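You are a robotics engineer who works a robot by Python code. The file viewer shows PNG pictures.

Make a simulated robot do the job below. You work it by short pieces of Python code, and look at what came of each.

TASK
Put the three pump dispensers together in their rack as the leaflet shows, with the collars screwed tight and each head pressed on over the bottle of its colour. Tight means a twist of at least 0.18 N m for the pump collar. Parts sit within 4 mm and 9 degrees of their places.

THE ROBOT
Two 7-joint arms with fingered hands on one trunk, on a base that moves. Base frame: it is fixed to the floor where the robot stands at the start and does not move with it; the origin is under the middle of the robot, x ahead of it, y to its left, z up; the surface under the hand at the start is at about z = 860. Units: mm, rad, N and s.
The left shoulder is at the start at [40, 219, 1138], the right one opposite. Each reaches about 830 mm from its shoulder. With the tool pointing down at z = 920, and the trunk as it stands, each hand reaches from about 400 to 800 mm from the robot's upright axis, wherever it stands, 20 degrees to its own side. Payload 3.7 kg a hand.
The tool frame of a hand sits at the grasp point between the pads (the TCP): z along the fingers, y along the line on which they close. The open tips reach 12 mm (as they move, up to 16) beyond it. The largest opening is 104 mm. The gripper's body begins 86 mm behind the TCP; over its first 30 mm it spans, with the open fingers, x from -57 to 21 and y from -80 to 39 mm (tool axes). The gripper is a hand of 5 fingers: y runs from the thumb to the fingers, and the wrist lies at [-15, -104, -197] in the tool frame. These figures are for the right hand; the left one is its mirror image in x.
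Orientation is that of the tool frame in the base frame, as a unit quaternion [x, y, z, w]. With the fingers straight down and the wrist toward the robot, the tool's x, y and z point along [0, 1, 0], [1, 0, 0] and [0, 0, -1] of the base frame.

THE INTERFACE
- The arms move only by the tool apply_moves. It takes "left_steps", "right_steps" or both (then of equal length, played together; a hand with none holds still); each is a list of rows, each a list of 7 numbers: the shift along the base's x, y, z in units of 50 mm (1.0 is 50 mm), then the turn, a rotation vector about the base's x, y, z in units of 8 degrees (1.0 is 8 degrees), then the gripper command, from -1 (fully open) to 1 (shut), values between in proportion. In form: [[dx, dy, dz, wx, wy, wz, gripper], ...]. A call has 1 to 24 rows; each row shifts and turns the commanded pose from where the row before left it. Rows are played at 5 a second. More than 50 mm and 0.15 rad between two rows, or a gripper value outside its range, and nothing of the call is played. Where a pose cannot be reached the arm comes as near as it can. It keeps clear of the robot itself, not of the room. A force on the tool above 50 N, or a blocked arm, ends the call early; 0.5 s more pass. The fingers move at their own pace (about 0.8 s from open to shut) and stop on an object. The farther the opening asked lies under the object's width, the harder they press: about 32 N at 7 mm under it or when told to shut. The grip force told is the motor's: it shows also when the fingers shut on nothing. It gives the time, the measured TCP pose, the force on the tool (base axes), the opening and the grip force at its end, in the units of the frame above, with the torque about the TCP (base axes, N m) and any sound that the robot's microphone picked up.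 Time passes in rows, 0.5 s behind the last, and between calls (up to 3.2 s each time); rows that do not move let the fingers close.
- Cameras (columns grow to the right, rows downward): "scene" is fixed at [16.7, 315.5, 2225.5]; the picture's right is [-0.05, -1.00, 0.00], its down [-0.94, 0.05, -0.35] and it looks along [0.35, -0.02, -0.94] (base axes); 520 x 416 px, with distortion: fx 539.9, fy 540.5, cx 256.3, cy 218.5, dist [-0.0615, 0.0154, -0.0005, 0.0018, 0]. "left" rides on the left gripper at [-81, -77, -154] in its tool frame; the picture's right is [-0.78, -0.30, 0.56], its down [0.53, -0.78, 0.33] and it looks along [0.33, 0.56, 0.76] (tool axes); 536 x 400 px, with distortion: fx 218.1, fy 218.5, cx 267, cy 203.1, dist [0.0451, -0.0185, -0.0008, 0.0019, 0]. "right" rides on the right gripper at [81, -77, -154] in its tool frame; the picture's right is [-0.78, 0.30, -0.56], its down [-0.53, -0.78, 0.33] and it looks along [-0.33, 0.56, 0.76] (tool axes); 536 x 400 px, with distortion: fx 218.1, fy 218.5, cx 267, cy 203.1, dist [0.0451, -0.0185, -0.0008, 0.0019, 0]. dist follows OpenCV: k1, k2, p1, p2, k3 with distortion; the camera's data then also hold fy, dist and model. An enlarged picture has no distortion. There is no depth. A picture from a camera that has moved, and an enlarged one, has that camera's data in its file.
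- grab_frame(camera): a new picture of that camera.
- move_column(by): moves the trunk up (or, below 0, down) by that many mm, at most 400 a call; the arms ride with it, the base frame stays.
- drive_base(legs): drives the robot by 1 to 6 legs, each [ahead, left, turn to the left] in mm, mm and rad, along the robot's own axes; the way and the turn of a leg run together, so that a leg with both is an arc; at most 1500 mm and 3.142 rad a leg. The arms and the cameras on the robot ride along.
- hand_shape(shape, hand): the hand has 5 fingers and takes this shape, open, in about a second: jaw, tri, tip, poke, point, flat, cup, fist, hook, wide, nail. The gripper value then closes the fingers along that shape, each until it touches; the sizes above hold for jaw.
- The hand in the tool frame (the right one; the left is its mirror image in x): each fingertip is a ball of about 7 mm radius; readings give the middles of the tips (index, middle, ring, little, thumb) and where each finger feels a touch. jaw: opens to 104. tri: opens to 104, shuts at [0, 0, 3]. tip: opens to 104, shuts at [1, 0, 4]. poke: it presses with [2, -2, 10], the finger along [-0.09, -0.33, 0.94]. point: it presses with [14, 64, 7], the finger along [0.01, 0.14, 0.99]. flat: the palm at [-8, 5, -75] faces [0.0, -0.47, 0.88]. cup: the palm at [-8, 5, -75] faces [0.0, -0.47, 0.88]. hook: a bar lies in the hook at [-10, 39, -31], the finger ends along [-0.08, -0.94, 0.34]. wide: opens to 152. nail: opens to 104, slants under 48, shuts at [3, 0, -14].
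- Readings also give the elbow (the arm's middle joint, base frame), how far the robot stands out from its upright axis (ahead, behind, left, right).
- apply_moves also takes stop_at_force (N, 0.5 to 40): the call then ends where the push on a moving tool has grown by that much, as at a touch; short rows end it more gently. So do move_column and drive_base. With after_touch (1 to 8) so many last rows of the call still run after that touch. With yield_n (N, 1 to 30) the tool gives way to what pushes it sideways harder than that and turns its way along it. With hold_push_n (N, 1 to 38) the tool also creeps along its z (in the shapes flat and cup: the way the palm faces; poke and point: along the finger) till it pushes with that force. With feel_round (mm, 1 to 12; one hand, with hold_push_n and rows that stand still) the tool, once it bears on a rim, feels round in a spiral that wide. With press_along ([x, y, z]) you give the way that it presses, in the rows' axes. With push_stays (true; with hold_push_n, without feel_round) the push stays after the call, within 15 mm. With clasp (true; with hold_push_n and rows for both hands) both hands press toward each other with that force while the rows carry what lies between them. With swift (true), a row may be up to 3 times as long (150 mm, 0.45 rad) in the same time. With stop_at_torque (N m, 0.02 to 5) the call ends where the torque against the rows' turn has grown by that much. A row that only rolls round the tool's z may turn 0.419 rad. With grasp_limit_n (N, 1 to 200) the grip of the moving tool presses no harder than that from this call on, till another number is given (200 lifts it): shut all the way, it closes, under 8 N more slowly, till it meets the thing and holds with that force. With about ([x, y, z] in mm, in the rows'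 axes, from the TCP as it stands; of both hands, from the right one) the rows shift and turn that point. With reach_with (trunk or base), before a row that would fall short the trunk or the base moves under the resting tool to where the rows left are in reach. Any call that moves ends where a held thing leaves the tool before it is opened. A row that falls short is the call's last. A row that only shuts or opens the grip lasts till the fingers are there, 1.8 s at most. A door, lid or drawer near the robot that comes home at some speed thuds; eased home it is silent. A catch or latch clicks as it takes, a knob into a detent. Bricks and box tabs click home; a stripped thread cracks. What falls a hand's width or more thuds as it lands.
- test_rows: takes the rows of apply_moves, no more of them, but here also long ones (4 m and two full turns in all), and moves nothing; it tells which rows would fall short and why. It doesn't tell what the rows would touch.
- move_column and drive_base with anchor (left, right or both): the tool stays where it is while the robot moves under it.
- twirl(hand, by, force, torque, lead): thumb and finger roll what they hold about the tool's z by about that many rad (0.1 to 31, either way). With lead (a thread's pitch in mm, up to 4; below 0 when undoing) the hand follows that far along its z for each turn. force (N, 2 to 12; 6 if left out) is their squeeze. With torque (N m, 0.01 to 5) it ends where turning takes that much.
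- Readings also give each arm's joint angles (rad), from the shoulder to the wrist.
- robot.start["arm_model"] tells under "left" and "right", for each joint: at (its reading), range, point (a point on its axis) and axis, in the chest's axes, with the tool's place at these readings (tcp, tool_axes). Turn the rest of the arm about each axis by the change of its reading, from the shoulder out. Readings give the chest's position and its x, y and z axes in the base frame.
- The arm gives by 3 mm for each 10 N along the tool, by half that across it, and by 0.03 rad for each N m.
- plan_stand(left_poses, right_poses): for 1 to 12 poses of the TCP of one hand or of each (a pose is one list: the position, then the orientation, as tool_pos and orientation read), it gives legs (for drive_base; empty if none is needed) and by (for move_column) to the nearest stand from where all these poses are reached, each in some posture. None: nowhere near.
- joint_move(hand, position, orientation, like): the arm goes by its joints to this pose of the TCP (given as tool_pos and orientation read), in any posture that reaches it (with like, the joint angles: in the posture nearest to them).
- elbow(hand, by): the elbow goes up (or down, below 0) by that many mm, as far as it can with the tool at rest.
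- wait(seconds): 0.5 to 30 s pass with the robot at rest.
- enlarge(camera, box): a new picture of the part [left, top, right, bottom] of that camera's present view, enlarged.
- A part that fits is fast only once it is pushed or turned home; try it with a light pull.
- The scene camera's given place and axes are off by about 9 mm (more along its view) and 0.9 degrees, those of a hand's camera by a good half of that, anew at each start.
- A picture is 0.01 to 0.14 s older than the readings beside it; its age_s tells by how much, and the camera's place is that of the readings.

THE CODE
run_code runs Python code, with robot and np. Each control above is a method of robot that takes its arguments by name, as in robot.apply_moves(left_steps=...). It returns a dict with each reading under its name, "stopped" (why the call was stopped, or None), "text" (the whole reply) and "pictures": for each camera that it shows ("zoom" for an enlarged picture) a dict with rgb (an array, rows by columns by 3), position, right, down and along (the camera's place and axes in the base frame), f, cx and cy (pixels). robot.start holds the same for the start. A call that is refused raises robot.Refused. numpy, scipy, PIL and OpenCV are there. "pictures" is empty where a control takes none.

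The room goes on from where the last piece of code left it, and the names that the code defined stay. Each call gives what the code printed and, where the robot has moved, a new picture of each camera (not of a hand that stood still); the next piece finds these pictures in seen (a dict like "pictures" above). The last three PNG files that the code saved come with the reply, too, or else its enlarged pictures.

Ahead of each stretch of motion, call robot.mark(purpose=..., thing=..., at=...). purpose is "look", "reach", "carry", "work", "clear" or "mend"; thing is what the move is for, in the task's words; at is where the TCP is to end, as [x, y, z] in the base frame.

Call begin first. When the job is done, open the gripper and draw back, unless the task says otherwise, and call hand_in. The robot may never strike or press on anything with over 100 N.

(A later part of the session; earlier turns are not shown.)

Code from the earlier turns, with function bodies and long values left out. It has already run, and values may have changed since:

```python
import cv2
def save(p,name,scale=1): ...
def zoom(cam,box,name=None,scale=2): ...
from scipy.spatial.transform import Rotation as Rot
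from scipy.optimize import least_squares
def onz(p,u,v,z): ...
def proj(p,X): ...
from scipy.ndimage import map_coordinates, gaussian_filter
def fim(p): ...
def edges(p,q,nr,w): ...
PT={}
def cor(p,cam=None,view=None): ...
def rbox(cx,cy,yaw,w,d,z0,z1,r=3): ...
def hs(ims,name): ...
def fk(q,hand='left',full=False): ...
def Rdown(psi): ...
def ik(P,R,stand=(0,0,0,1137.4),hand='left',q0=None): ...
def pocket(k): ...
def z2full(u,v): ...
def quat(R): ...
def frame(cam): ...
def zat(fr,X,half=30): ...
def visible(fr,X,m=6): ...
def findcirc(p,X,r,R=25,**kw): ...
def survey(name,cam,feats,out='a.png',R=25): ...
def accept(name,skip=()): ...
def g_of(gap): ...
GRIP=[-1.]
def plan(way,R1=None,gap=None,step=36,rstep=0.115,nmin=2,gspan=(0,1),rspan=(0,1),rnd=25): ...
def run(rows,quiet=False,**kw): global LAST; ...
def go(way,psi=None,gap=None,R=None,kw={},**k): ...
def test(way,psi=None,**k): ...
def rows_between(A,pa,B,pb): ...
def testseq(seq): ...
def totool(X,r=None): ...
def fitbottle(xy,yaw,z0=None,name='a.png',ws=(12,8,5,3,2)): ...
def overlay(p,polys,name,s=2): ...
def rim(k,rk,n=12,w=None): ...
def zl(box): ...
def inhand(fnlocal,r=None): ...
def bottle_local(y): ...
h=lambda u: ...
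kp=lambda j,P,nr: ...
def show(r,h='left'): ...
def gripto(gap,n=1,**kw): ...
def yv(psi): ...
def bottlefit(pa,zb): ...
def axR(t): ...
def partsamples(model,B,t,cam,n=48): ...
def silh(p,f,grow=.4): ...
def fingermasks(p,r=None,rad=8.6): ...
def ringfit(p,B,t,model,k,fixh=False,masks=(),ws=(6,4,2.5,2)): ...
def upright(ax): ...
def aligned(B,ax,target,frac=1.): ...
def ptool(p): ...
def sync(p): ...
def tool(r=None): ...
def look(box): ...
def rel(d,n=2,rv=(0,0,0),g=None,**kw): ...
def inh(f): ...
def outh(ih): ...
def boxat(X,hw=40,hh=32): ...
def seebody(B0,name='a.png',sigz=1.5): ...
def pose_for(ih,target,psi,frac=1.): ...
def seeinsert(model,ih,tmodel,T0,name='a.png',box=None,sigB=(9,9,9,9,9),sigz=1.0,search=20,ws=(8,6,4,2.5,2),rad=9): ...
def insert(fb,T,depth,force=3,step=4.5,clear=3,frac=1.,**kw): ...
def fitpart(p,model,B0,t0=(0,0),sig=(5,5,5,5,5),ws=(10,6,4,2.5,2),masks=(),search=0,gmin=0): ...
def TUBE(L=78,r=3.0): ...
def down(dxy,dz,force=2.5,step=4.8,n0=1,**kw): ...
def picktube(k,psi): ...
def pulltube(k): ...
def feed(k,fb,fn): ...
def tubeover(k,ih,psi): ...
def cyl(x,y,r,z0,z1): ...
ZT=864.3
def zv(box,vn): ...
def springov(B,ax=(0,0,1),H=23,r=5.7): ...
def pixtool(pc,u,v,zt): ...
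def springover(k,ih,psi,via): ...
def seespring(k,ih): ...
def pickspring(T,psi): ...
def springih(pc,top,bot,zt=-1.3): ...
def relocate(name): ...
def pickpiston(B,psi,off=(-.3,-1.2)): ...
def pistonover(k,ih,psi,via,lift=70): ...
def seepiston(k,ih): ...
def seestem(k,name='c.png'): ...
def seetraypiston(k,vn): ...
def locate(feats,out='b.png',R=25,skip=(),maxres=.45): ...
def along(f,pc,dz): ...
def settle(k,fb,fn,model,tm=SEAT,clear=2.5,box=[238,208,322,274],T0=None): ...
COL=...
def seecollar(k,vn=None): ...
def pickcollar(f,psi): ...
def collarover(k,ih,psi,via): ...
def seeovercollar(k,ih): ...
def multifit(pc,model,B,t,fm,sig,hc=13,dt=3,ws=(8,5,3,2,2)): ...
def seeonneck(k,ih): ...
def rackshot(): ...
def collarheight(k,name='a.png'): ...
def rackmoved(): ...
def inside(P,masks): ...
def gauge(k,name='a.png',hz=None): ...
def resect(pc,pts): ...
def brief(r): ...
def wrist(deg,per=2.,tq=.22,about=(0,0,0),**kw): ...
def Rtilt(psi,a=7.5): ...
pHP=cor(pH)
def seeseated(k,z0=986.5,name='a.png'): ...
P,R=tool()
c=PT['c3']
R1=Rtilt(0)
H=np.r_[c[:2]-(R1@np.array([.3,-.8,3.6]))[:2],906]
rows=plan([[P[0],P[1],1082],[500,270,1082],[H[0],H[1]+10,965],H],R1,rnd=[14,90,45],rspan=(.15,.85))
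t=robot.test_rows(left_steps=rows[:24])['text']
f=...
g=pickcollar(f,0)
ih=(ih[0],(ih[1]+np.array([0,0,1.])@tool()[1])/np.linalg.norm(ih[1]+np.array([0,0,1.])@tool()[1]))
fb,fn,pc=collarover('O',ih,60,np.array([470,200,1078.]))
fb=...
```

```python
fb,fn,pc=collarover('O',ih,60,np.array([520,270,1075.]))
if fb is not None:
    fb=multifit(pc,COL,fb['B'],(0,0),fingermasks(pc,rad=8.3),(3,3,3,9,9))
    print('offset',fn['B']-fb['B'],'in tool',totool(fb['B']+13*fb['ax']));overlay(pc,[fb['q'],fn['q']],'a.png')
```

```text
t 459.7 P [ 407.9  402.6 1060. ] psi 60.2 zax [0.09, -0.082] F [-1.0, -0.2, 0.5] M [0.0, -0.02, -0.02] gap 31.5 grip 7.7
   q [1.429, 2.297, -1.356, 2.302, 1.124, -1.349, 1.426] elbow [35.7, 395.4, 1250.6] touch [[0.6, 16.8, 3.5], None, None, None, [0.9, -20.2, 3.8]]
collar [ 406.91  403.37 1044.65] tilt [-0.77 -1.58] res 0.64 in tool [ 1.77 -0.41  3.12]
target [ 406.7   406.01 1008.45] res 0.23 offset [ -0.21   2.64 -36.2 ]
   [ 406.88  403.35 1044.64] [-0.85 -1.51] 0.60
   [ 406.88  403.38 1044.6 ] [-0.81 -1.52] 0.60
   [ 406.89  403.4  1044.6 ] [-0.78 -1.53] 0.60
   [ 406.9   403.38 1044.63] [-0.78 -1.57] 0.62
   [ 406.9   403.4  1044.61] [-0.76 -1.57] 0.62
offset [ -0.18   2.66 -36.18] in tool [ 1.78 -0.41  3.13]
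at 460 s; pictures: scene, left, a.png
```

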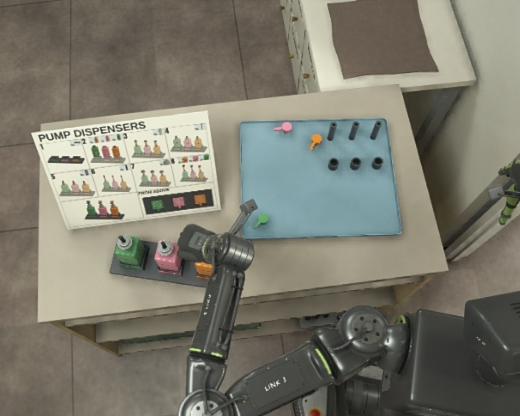

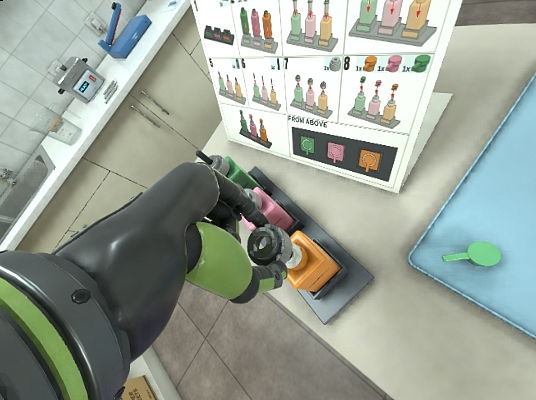

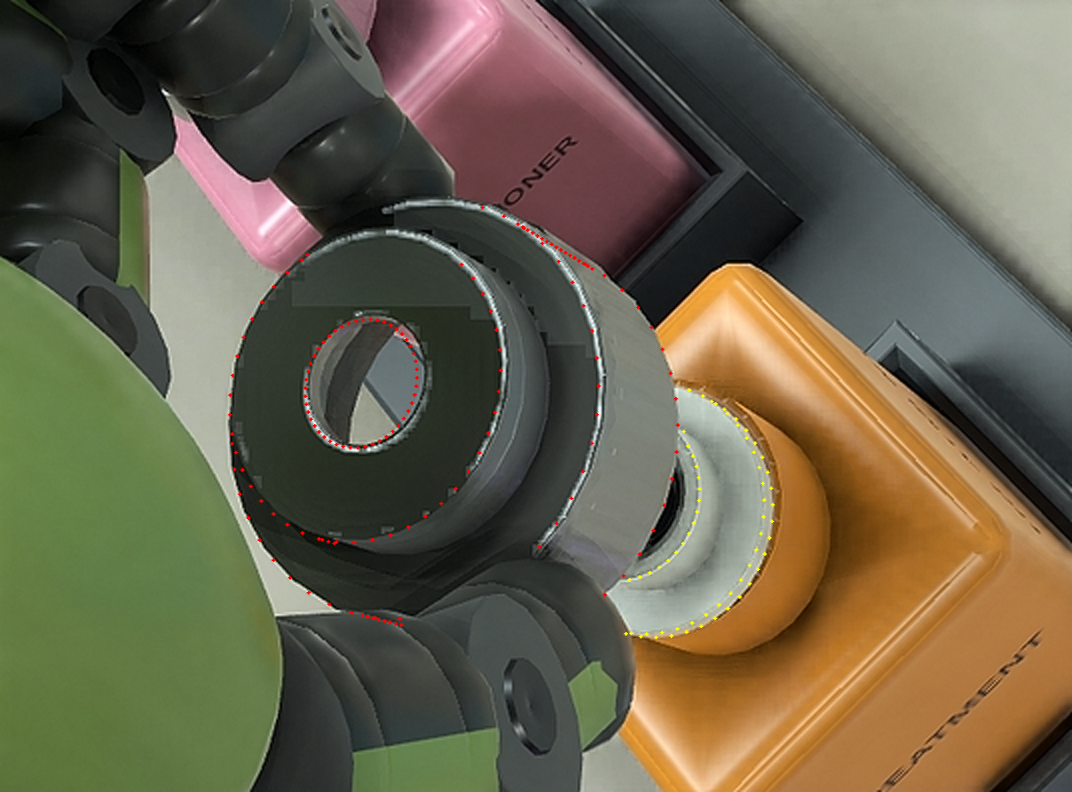

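```python
pHG=cor(zl([435,222,515,282]))
T=fn['B'].copy();T[2]=fb['B'][2]-2
r=insert(fb,T,T[2]-fn['B'][2]+22,force=2.5,step=4,clear=0,frac=.7)
f2,fs2,pc=seeseated('O',993.5)
```

```text
t 463.6 P [ 406.7  405.5 1008.7] psi 60.2 zax [0.07, -0.07] F [0.1, 0.8, 2.3] M [0.02, 0.01, 0.01] gap 30.5 grip 7.8
   q [1.401, 2.274, -1.548, 2.3, 0.963, -1.232, 1.522] elbow [45.0, 396.6, 1251.9] touch [[1.2, 18.3, 3.1], None, None, None, [-0.7, -18.9, 2.4]]
    ["stopped in row 16 (left hand): the force on the tool changed by as much as was asked; the commanded pose now lies on the row's line, as far along as the tool got"]
went in by 50.2
collar [404.72 408.14 988.39] res 0.50 stem [ 404.97  404.27 1041.01] res 0.27 sticks out 20.7 in tool [3.29 1.39 8.38] TCP [ 406.3   405.93 1007.09]
at 464 s; pictures: scene, left, a.png
```

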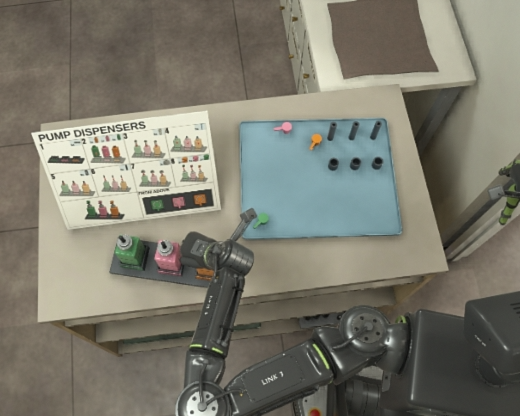

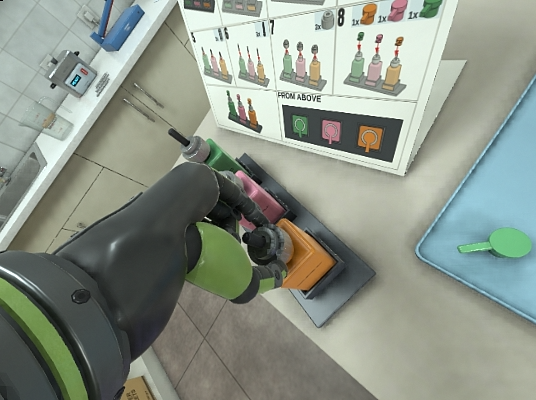

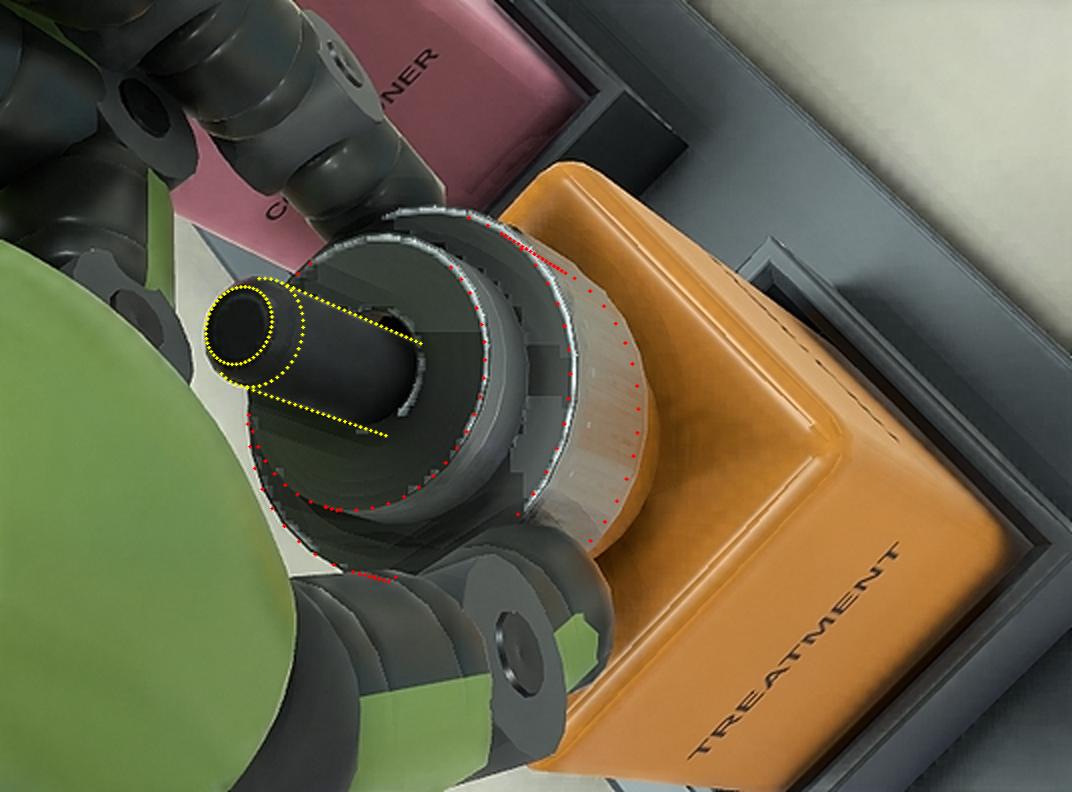

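```python
robot.mark(purpose='work',thing='pump collar on the orange bottle',at=[406,405,1002])
r=robot.twirl(hand='left',by=14.5,force=10,torque=.24,lead=2.9);LAST=r;show(r);GRIP[0]=g_of(r['left_finger_gap'])
f2,fs2,pc=seeseated('O')
```

```text
t 533.9 P [ 408.8  405.8 1013.2] psi 79.2 zax [0.08, -0.022] F [0.7, 1.0, -0.3] M [-0.03, -0.01, 0.03] gap 53.2 grip 0.0
   q [1.332, 2.138, -1.47, 2.306, 0.958, -1.52, 1.908] elbow [83.3, 409.6, 1255.4] touch None
    ['fingers rolled: 14.172', 'strokes: 24', 'stopped: the twist at the wrist rose to the torque asked for']
collar [407.23 406.38 986.15] res 0.56 stem [ 408.31  406.01 1041.1 ] res 0.32 sticks out 27.8 in tool [ 3.14  0.12 16.57] TCP [ 408.99  406.02 1012.92]
at 534 s; pictures: scene, left, a.png
```

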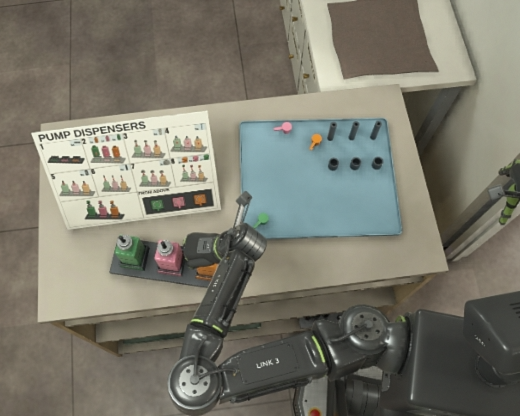

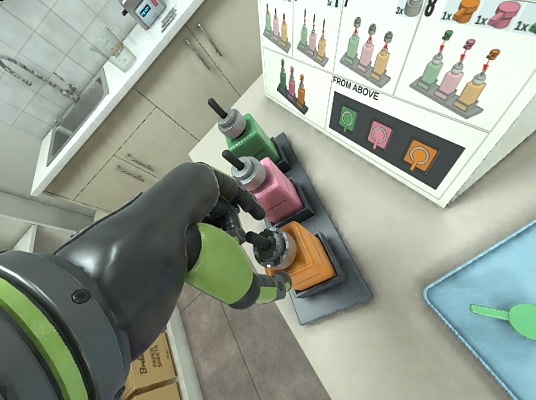

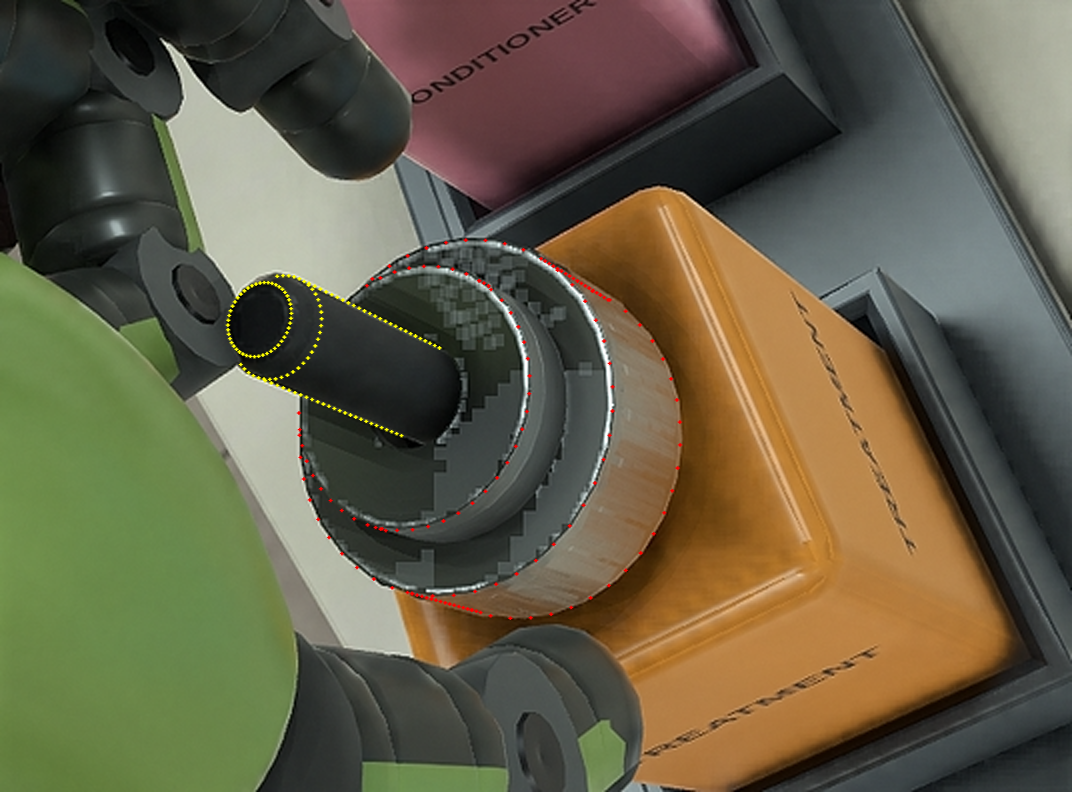

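```python
R1=Rtilt(72,8.5);P1=f2['B']+[0.5,0,11]-R1@np.array([0,-1.3,3.6])
r=go(P1,R=R1,gap=46,step=6,rstep=.05,kw=dict(stop_at_force=3));print(P1)
f2,fs2,pc=seeseated('O')
```

```text
t 535.2 P [ 405.8  406.2 1000.1] psi 72.1 zax [0.141, -0.042] F [-0.5, 0.5, 0.4] M [0.01, 0.0, -0.04] gap 46.0 grip 0.0
   q [1.342, 2.236, -1.564, 2.337, 0.871, -1.307, 1.838] elbow [57.2, 401.7, 1258.7] touch None
[ 407.63  407.78 1000.71]
collar [408.34 406.51 986.04] res 0.46 stem [ 409.2   406.31 1040.76] res 0.23 sticks out 28.2 in tool [-0.41 -0.39  4.12] TCP [ 407.5   407.19 1000.05]
at 535 s; pictures: scene, left, a.png
```

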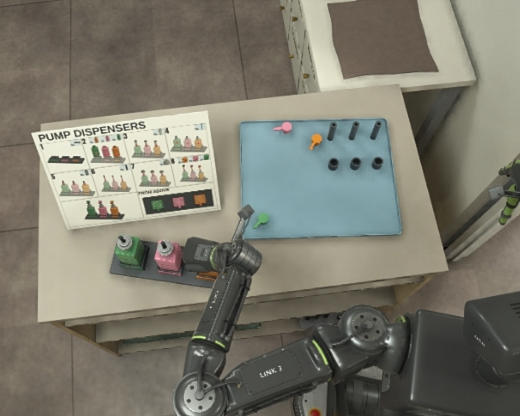

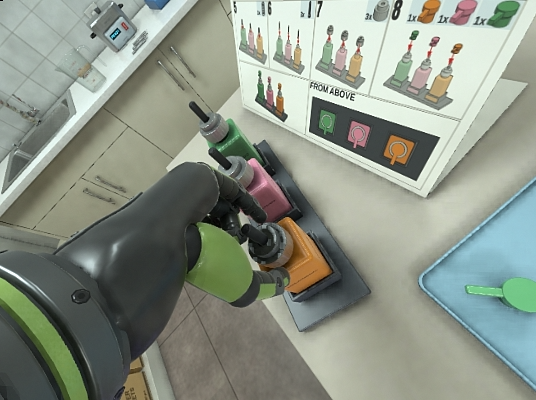

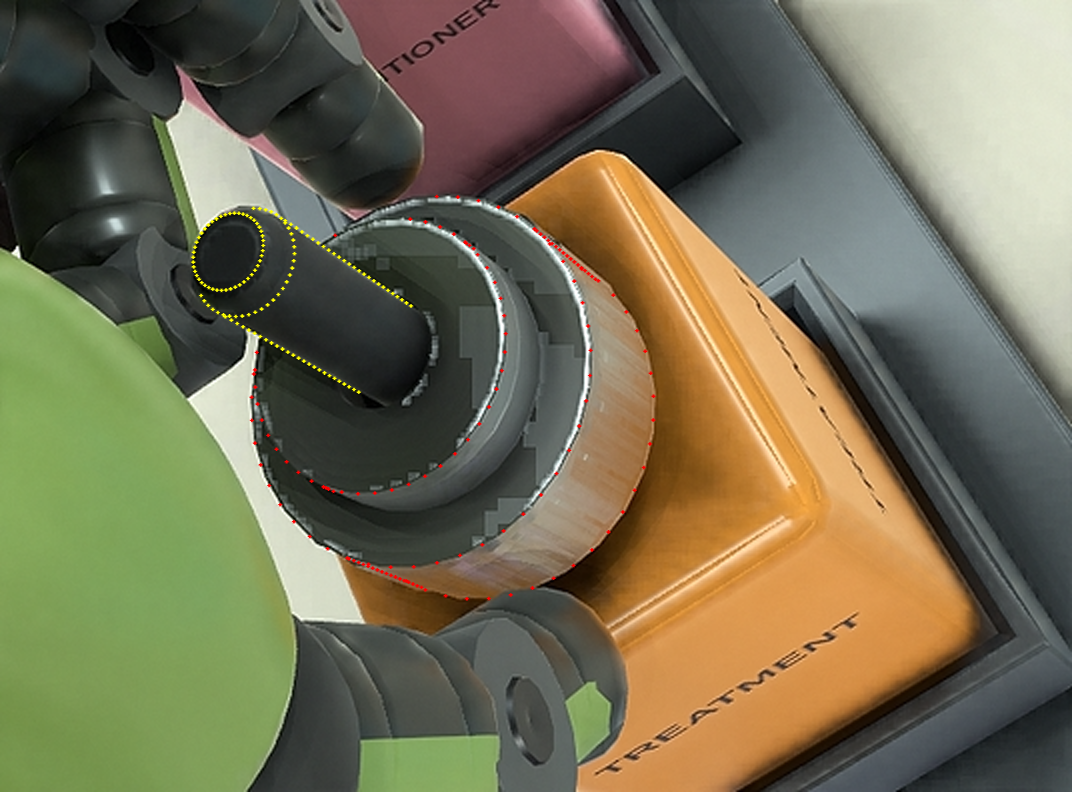

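```python
ab=f2['B']-tool()[0];ab[2]=0
r=gripto(0,2,grasp_limit_n=24);m0=r['left_moment'][2]
r=wrist(24,1.5,float(np.clip(.23-m0*.7,.12,.3)),ab);print(r['left_fingertips'])
```

```text
t 536.5 P [ 405.5  406.4 1000.5] psi 72.2 zax [0.144, -0.045] F [-0.7, -0.1, 0.1] M [-0.01, 0.03, 0.14] gap 32.6 grip 23.8
   q [1.344, 2.238, -1.562, 2.339, 0.869, -1.309, 1.84] elbow [57.2, 401.7, 1258.7] touch [[-1.0, 19.2, 4.5], None, None, None, [1.2, -18.1, 1.8]]
t 540.3 P [ 406.7  407.5 1000.6] psi 48.5 zax [0.112, -0.098] F [1.1, -2.4, 0.2] M [-0.16, -0.1, 0.15] gap 28.3 grip 21.5
   q [1.328, 2.358, -1.597, 2.274, 0.972, -0.916, 1.344] elbow [23.5, 384.1, 1270.7] touch [[-6.4, 11.9, 1.6], [5.1, 1.6, -38.0], None, None, [-3.2, -12.5, 1.4]]
[[-7.6, 13.9, 2.3], [8.9, -2.0, -58.9], [25.2, -4.1, -66.3], [37.4, -5.1, -70.4], [-4.5, -14.8, 1.0]]
at 540 s; pictures: scene, left
```

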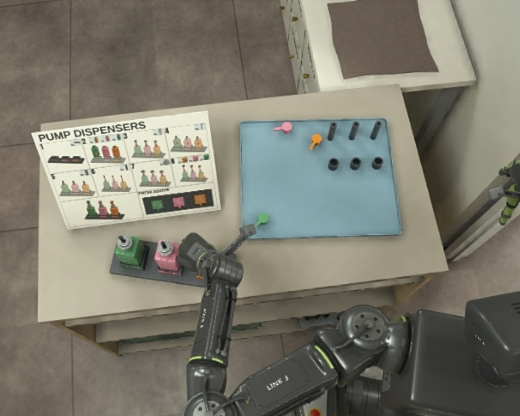

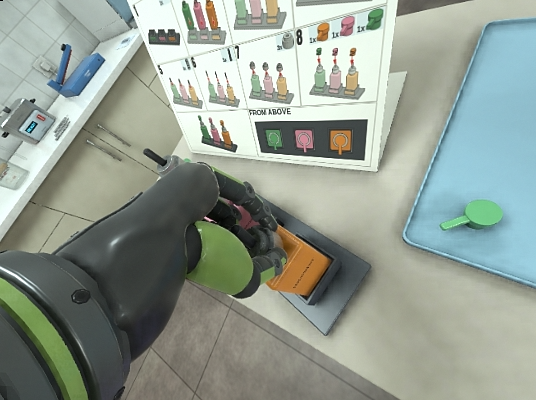

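```python
p=zl([215,195,355,315]);save(p,'a.png',2)
p=zoom('scene',[145,222,245,300],'b.png')
print(LAST['text'])
```

```text
time: 540.3
left_tool_pos: [406.7, 407.5, 1000.6]
left_orientation: [0.353, 0.932, -0.026, 0.07]
left_contact_force: [1.1, -2.4, 0.2]
left_moment: [-0.16, -0.1, 0.15]
left_finger_gap: 28.3
left_gripper_force: 21.5
left_shape: tip
left_fingertips: [[-7.6, 13.9, 2.3], [8.9, -2.0, -58.9], [25.2, -4.1, -66.3], [37.4, -5.1, -70.4], [-4.5, -14.8, 1.0]]
left_touch: [[-6.4, 11.9, 1.6], [5.1, 1.6, -38.0], -, -, [-3.2, -12.5, 1.4]]
left_joint angles: [1.328, 2.358, -1.597, 2.274, 0.972, -0.916, 1.344]
left_elbow: [23.5, 384.1, 1270.7]
right_tool_pos: [457.2, -264.5, 1147.2]
right_orientation: [0.791, 0.611, -0.001, 0.0]
right_contact_force: [-0.2, -0.1, 1.3]
right_moment: [0.03, 0.0, 0.03]
right_finger_gap: 103.8
right_gripper_force: 0.0
right_shape: jaw
right_fingertips: [[6.3, 58.1, 3.3], [-10.4, 59.1, 3.6], [-28.0, 58.6, 0.3], [-43.1, 56.6, -19.0], [-0.7, -58.5, 1.7]]
right_joint angles: [1.681, 0.508, -1.232, 2.114, 1.194, -1.85, 1.471]
right_elbow: [289.2, -524.4, 1256.5]
left joints allow a turn about the tool's z of: [0.524, -1.92]
trunk travel left (down, up): [-454.0, 17.0]
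robot x, y, heading: [65.9, -96.8, -0.259]
stands out: [498.0, 301.0, 633.0, 424.0]
chest position: [65.4, -97.1, 1218.6]
chest axes: [[0.9673, -0.2538, -0.0004], [0.2538, 0.9673, -0.0013], [0.0007, 0.0011, 1.0]]
at 540 s; pictures: a.png, b.png
```

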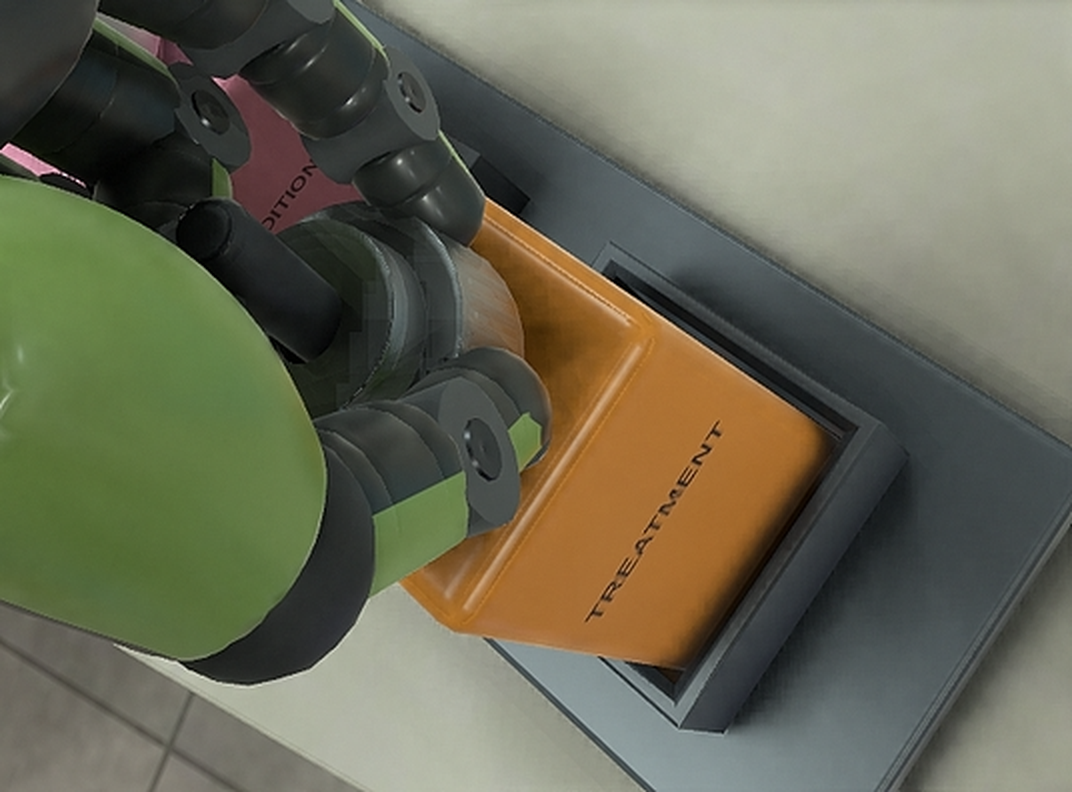

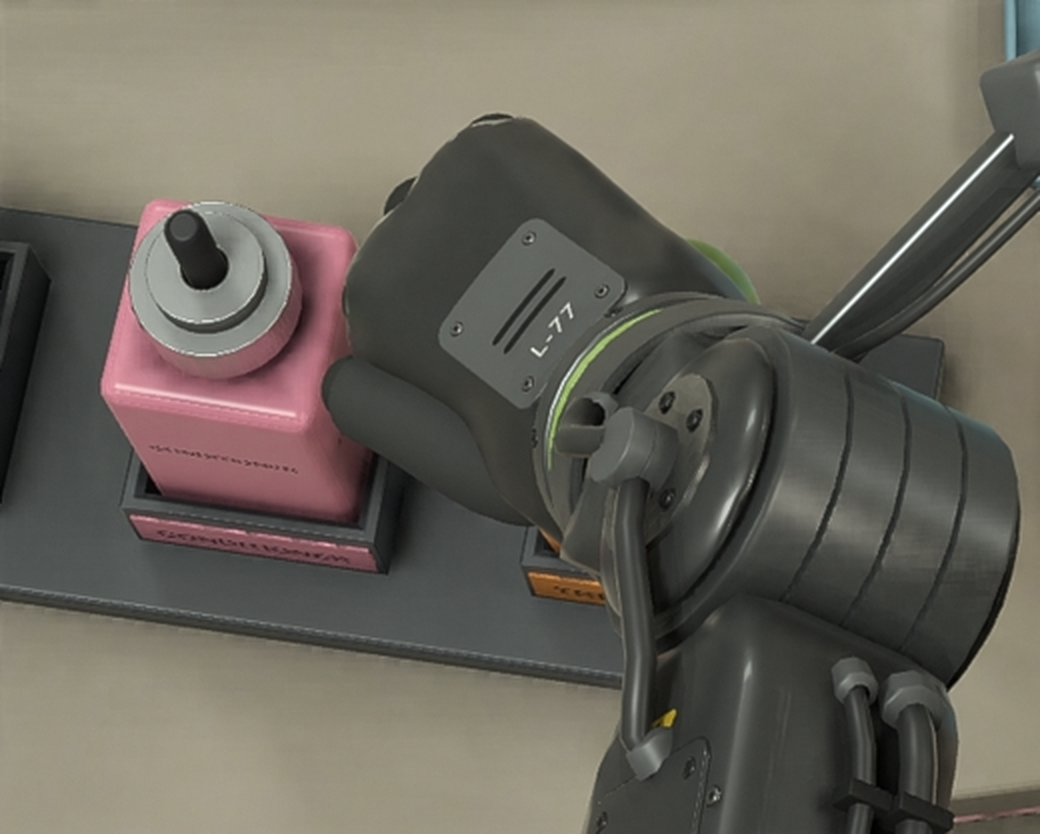

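```python
robot.mark(purpose='mend',thing='pump collar on the orange bottle',at=[407,407,1000])
r=run([[0,0,0,0,0,0,g_of(36)],[0,0,0,0,0,0,g_of(42)],[0,0,0,0,0,0,g_of(46)]]);print(r['left_fingertips'])
f2,fs2,pc=seeseated('O')
```

```text
t 542.5 P [409.3 407.3 999.2] psi 48.3 zax [0.112, -0.104] F [-0.2, 0.2, 0.5] M [-0.01, -0.01, -0.02] gap 45.1 grip 0.0
   q [1.33, 2.356, -1.599, 2.272, 0.976, -0.913, 1.342] elbow [23.5, 384.1, 1270.7] touch None
[[-0.2, 31.0, 4.4], [8.9, -3.4, -46.5], [25.2, -6.5, -55.1], [35.9, -8.1, -61.9], [-0.2, -31.3, 2.7]]
collar [406.62 405.27 986.  ] res 0.51 stem [ 407.68  403.97 1039.61] res 0.37 sticks out 25.8 in tool [ 0.45 -1.69  3.99] TCP [ 407.63  406.65 1000.01]
at 543 s; pictures: scene, left, a.png
```

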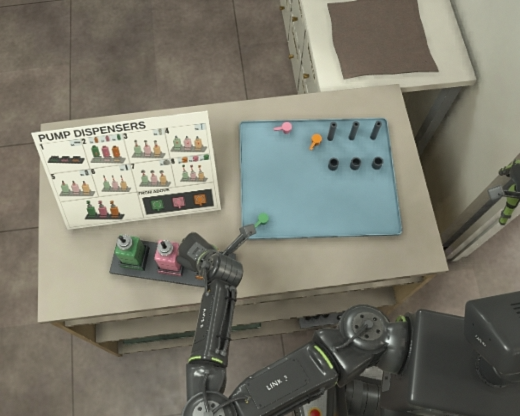

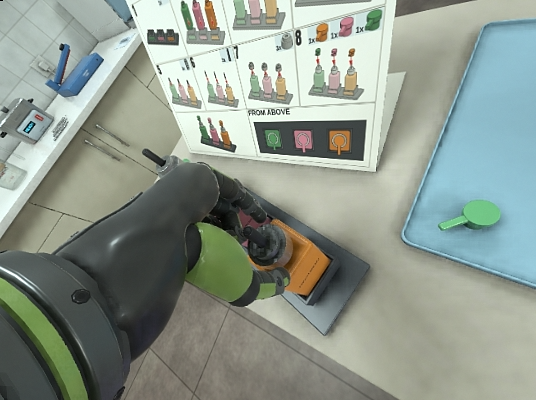

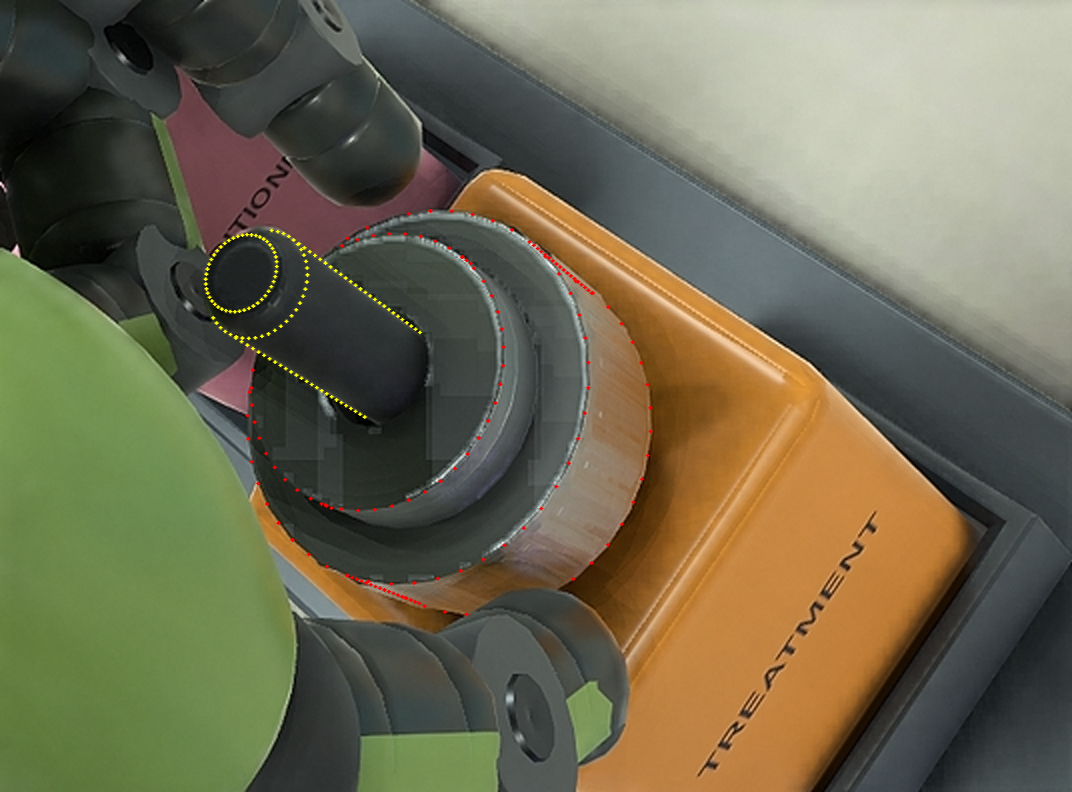

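```python
P,R=tool();d=R@np.array([2.2,-.6,0]);d[2]=-1.5
robot.mark(purpose='work',thing='pump collar on the orange bottle',at=(P+d).round().tolist())
r=run([[*(d/50).tolist(),0,0,0,GRIP[0]],[0,0,0,0,0,0,1.],[0,0,0,0,0,0,1.]],grasp_limit_n=24);print(r['left_fingertips'])
m0=r['left_moment'][2];ab=f2['B']-P-d;ab[2]=0;print(ab)
r=wrist(10.5,1.5,float(np.clip(.22-m0,.08,.3)),ab);print(r['left_fingertips'])
```

```text
t 544.4 P [405.  406.6 998.5] psi 48.4 zax [0.111, -0.096] F [0.5, -0.4, -1.8] M [-0.02, 0.0, 0.06] gap 27.4 grip 24.0
   q [1.33, 2.367, -1.609, 2.278, 0.96, -0.908, 1.344] elbow [19.0, 384.7, 1269.8] touch [[-2.4, 16.8, 3.5], None, None, None, [-0.3, -18.0, 3.0]]
[[-1.9, 22.1, 4.4], [9.3, -3.3, -55.1], [25.3, -5.7, -62.1], [36.8, -8.1, -67.9], [0.0, -22.1, 3.8]]
[ 1.02 -2.37  0.  ]
t 548.2 P [404.7 407.  998.9] psi 38.3 zax [0.093, -0.114] F [0.2, 0.6, -1.6] M [0.07, -0.03, 0.2] gap 25.1 grip 24.0
   q [1.278, 2.395, -1.604, 2.225, 1.1, -0.735, 1.08] elbow [10.6, 376.1, 1281.5] touch [[0.4, 17.9, 4.1], None, None, None, [-2.7, -17.8, 2.8]]
    ['stopped in row 7 (left hand): the torque grew by the amount asked; the commanded pose is now the measured one']
[[1.6, 21.2, 4.3], [8.5, -1.9, -58.9], [24.5, -3.7, -65.9], [35.8, -6.3, -70.6], [-0.8, -22.3, 4.0]]
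at 548 s; pictures: scene, left
```

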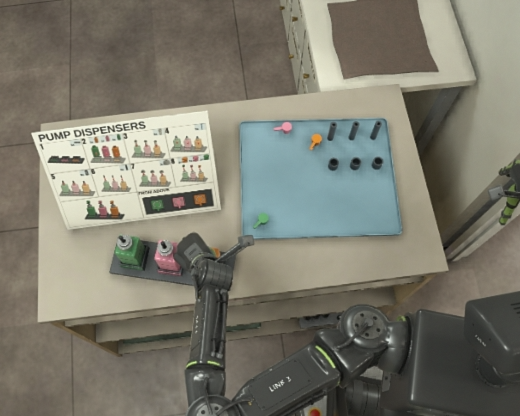

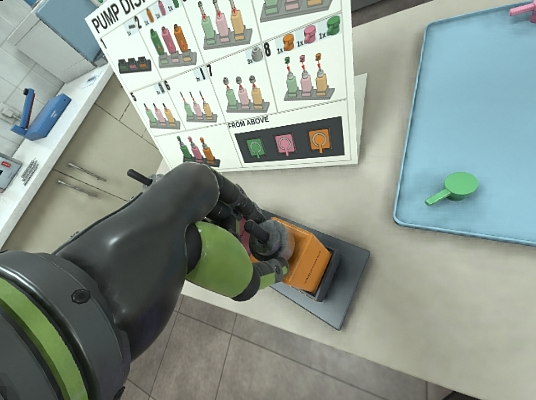

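```python
r=wrist(4,1,.09,ab);print(r['left_fingertips'])
```

```text
t 549.3 P [404.3 410.5 999.1] psi 37.0 zax [0.091, -0.117] F [0.6, -1.7, 0.9] M [0.01, 0.01, 0.29] gap 24.8 grip 24.0
   q [1.267, 2.398, -1.604, 2.215, 1.122, -0.71, 1.045] elbow [15.5, 379.0, 1287.5] touch [[-0.7, 18.0, 4.2], None, None, None, [-1.4, -17.8, 3.1]]
    ['stopped in row 4 (left hand): the torque grew by the amount asked; the commanded pose is now the measured one']
[[1.6, 21.2, 4.3], [8.5, -1.9, -58.9], [24.5, -3.7, -65.9], [35.8, -6.3, -70.6], [-2.5, -23.1, 2.8]]
at 549 s; pictures: scene
```

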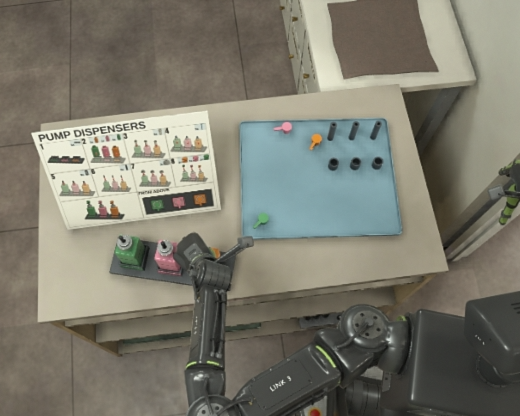

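```python
pG2=cor(zl([418,160,494,218]));save(pG2,'a.png',2);save(pHG,'b.png',2)
pl=zl([250,10,362,94]);save(pl,'c.png',2)
```

```text
at 549 s; pictures: a.png, b.png, c.png
```

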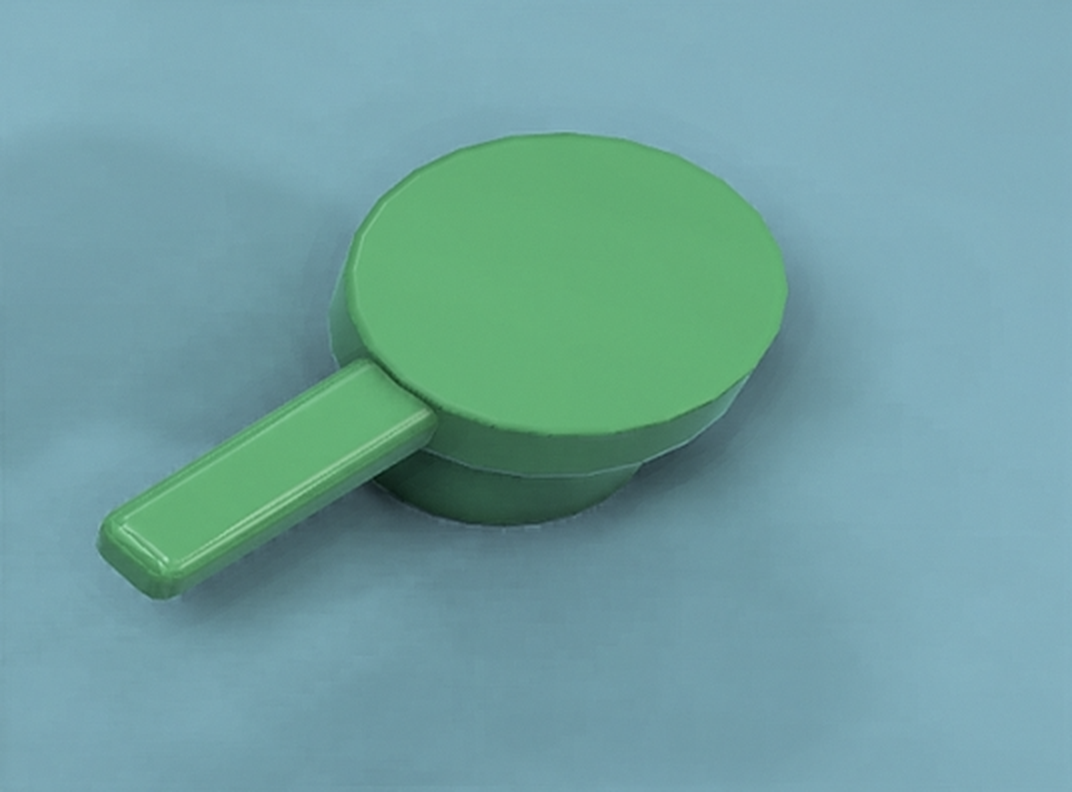

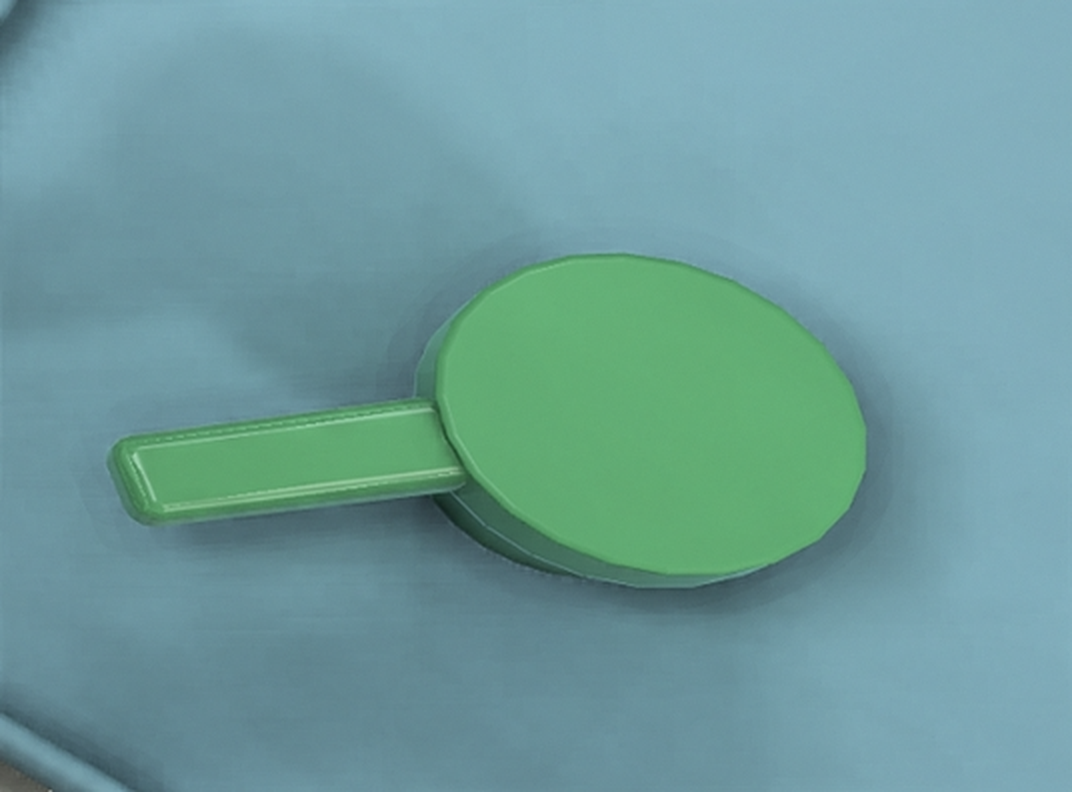

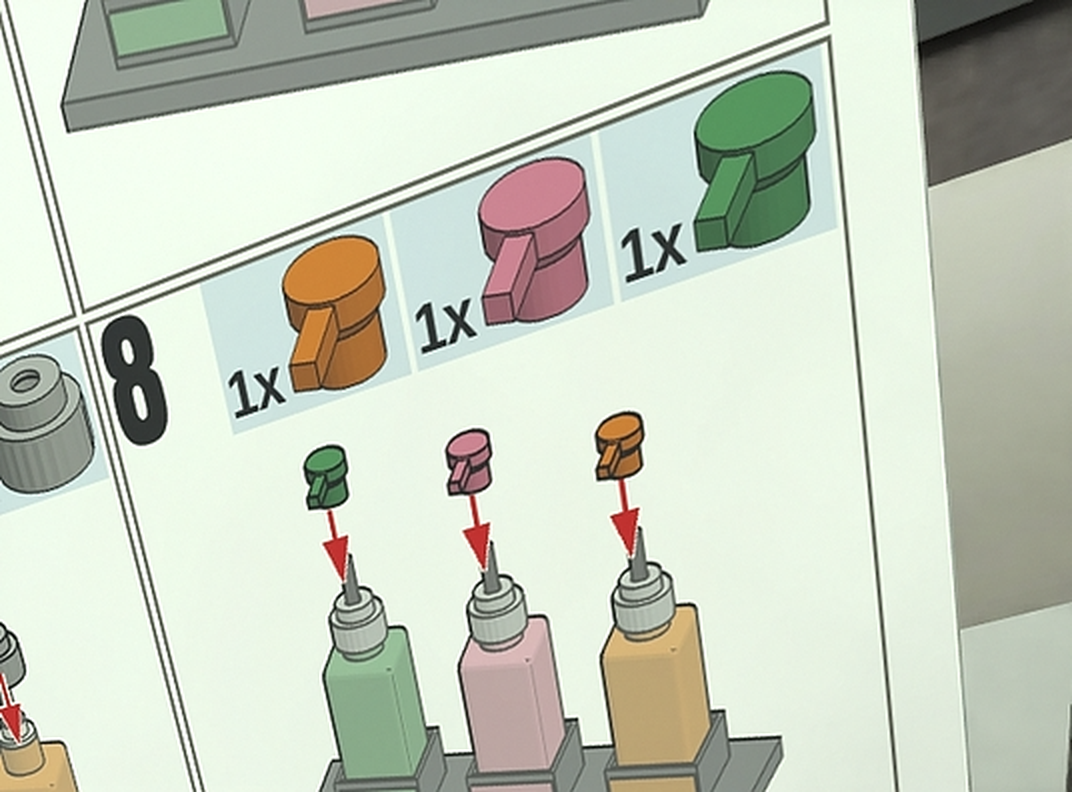

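```python
HS=np.array([13.9,16.,24.3,11.,3.6,17.,23.,38.])  # disc r, disc bottom, top, foot r, spout half width, spout bottom, top, length
def hverts(s,n=48):
    a=np.linspace(0,2*np.pi,n,endpoint=False);c,si=np.cos(a),np.sin(a)
    cyl=lambda r,h0,h1:np.vstack([np.stack([r*c,r*si,0*c+h0],1),np.stack([r*c,r*si,0*c+h1],1)])
    e=.55;box=np.array([[x+sx*e*(i==0),y-np.sign(y)*e*(i==1),z+sz*e*(i==2)] for x,sx in((8,1),(s[7],-1)) for y in(-s[4],s[4]) for z,sz in((s[5],1),(s[6],-1)) for i in range(3)])
    box=np.array([[x+sx*e*(i!=0),y-np.sign(y)*e*(i!=1),z+sz*e*(i!=2)] for x,sx in((8,1),(s[7],-1)) for y in(-s[4],s[4]) for z,sz in((s[5],1),(s[6],-1)) for i in range(3)])
    return [cyl(s[0],s[1],s[2]),cyl(s[3],0,s[1]),box]
def hR(x): return axR(x[3:5])@Rot.from_euler('z',x[5],degrees=True).as_matrix()
def hworld(x,s): return [V@hR(x).T+x[:3] for V in hverts(s)]
def hsamp(p,x,s,masks=(),sp=5.):
    Ws=hworld(x,s);Q=[proj(p,W) for W in Ws];HI=[cv2.convexHull(q.astype(np.float32),returnPoints=False)[:,0] for q in Q];off=np.r_[0,np.cumsum([len(W) for W in Ws])]
    S=[]
    for j,(q,hi) in enumerate(zip(Q,HI)):
        others=[Q[m][HI[m]] for m in range(3) if m!=j]
        for a,b in zip(hi,np.roll(hi,-1)):
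            L=np.linalg.norm(q[b]-q[a]);n=max(1,int(round(L/sp)))
            if L<.8:continue
            for t in (np.arange(n)+.5)/n:
                u=q[a]*(1-t)+q[b]*t
                if all(cv2.pointPolygonTest(o.astype(np.float32),(float(u[0]),float(u[1])),True)<-1.5 for o in others):S.append((a+off[j],b+off[j],t))
    top=[(48+i,48+(i+1)%48,.5) for i in range(3,45) if not (48+i in HI[0] and 48+(i+1)%48 in HI[0])]
    S=np.array(S+top);ia,ib,t=S[:,0].astype(int),S[:,1].astype(int),S[:,2:];q=np.vstack(Q);u=q[ia]*(1-t)+q[ib]*t;d=q[ib]-q[ia];d/=np.linalg.norm(d,axis=1)[:,None]
    H,W=p['rgb'].shape[:2];ok=(u[:,0]>3)&(u[:,1]>3)&(u[:,0]<W-4)&(u[:,1]<H-4)
    if len(masks):ok&=~inside(u,masks)
    return ia[ok],ib[ok],t[ok],u[ok],np.stack([d[:,1],-d[:,0]],1)[ok]
def hpts(p,x,s,ia,ib,t):
    W=np.vstack(hworld(x,s));return proj(p,W[ia]*(1-t)+W[ib]*t)
def fithead(p,x0,sig=(4,4,1,.1,.1,15),ws=(12,8,5,3,2,2),masks=(),search=25,s=None):
    s=HS if s is None else s;x0=np.array(x0,float);x=x0.copy()
    if search:
        ia,ib,t,q,nr=hsamp(p,x,s,masks);d=np.arange(-search,search+.1,1.);DX,DY=np.meshgrid(d,d);XX=q[:,0][:,None,None]+DX;YY=q[:,1][:,None,None]+DY;S=0
        for c in fim(p):
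            c=gaussian_filter(c,1.5);S=S+(map_coordinates(cv2.Sobel(c,cv2.CV_32F,1,0),[YY,XX],order=1)*nr[:,0,None,None]+map_coordinates(cv2.Sobel(c,cv2.CV_32F,0,1),[YY,XX],order=1)*nr[:,1,None,None])**2
        S=(S**.25).mean(0);i=np.unravel_index(S.argmax(),S.shape);c=x[:3]+hR(x)@[0,0,20];u,v=proj(p,c)[0]+[DX[i],DY[i]];x[:3]+=onz(p,u,v,c[2])-c
    for w in ws:
        ia,ib,t,q,nr=hsamp(p,x,s,masks);e,g=edges(p,q,nr,w);wt=np.clip(g/np.median(g),0,1.2);c=max(.6,w/4)
        raw=lambda y:wt*((hpts(p,y,s,ia,ib,t)-e)*nr).sum(1)
        def f(y):
            r=raw(y);return np.r_[np.sign(r)*c*np.sqrt(np.log1p((r/c)**2)),(y-x0)/np.array(sig)*2]
        x=least_squares(f,x,x_scale='jac').x
    res=np.median(abs(raw(x)));q=hsamp(p,x,s,masks)[3]
    return dict(x=x,B=x[:3],t=x[3:5],ax=hR(x)[:,2],R=hR(x),yaw=np.degrees(np.arctan2(hR(x)[1,0],hR(x)[0,0])),q=q,res=res)
def besthead(p,c,yaws,**kw):
    F=[fithead(p,[c[0],c[1],ZT,0,0,y],**kw) for y in yaws];return min(F,key=lambda f:f['res'])
PIC=[(pHP,'hP',100),(pHG,'hG',140),(pG2,'hG',140)];FS=[]
for p,k,y in PIC:
    f=besthead(p,PT[k],(y-8,y,y+8));FS.append(f);print(k,f['x'],f['res'])
X=[f['x'].copy() for f in FS];s=HS.copy()
for w in(8,6,4,3,2,2):
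    D=[]
    for (p,k,y),x in zip(PIC,X):
        ia,ib,t,q,nr=hsamp(p,x,s);e,g=edges(p,q,nr,w);D.append((p,ia,ib,t,e,nr,np.clip(g/np.median(g),0,1.2)))
    def un(v):return [np.r_[v[8+4*i:11+4*i],0,0,v[11+4*i]] for i in range(3)]
    def F(v):
        return np.concatenate([wt*((hpts(p,x,v[:8],ia,ib,t)-e)*nr).sum(1) for (p,ia,ib,t,e,nr,wt),x in zip(D,un(v))]+[(v[:8]-HS)/2,[(x[2]+v[2]-888.5)*3 for x in un(v)]])
    v=least_squares(F,np.r_[s,np.concatenate([x[[0,1,2,5]] for x in X])],loss='soft_l1',f_scale=max(.6,w/4)).x;s=v[:8];X=un(v)
print(s,X,np.median(abs(F(v))))
for (p,k,y),x,n in zip(PIC,X,'abc'):overlay(p,[hsamp(p,x,s)[3]],n+'.png',2 if n!='b' else 1)
```

```text
hP [810.35 177.78 864.95   0.    -0.03 110.69] 0.2040177957814214
hG [535.18 260.58 864.73  -0.    -0.01 145.93] 0.23376241653531857
hG [534.1  260.19 863.9    0.    -0.02 145.56] 0.2693249571626174
[13.96 15.89 23.97 10.97  2.61  5.62  6.85 37.58] [array([810.45, 177.77, 864.9 ,   0.  ,   0.  ,  99.76]), array([535.29, 260.54, 864.59,   0.  ,   0.  , 141.79]), array([534.2 , 260.15, 863.93,   0.  ,   0.  , 137.87])] 0.21913818882251854
at 549 s; pictures: a.png, b.png, c.png
```

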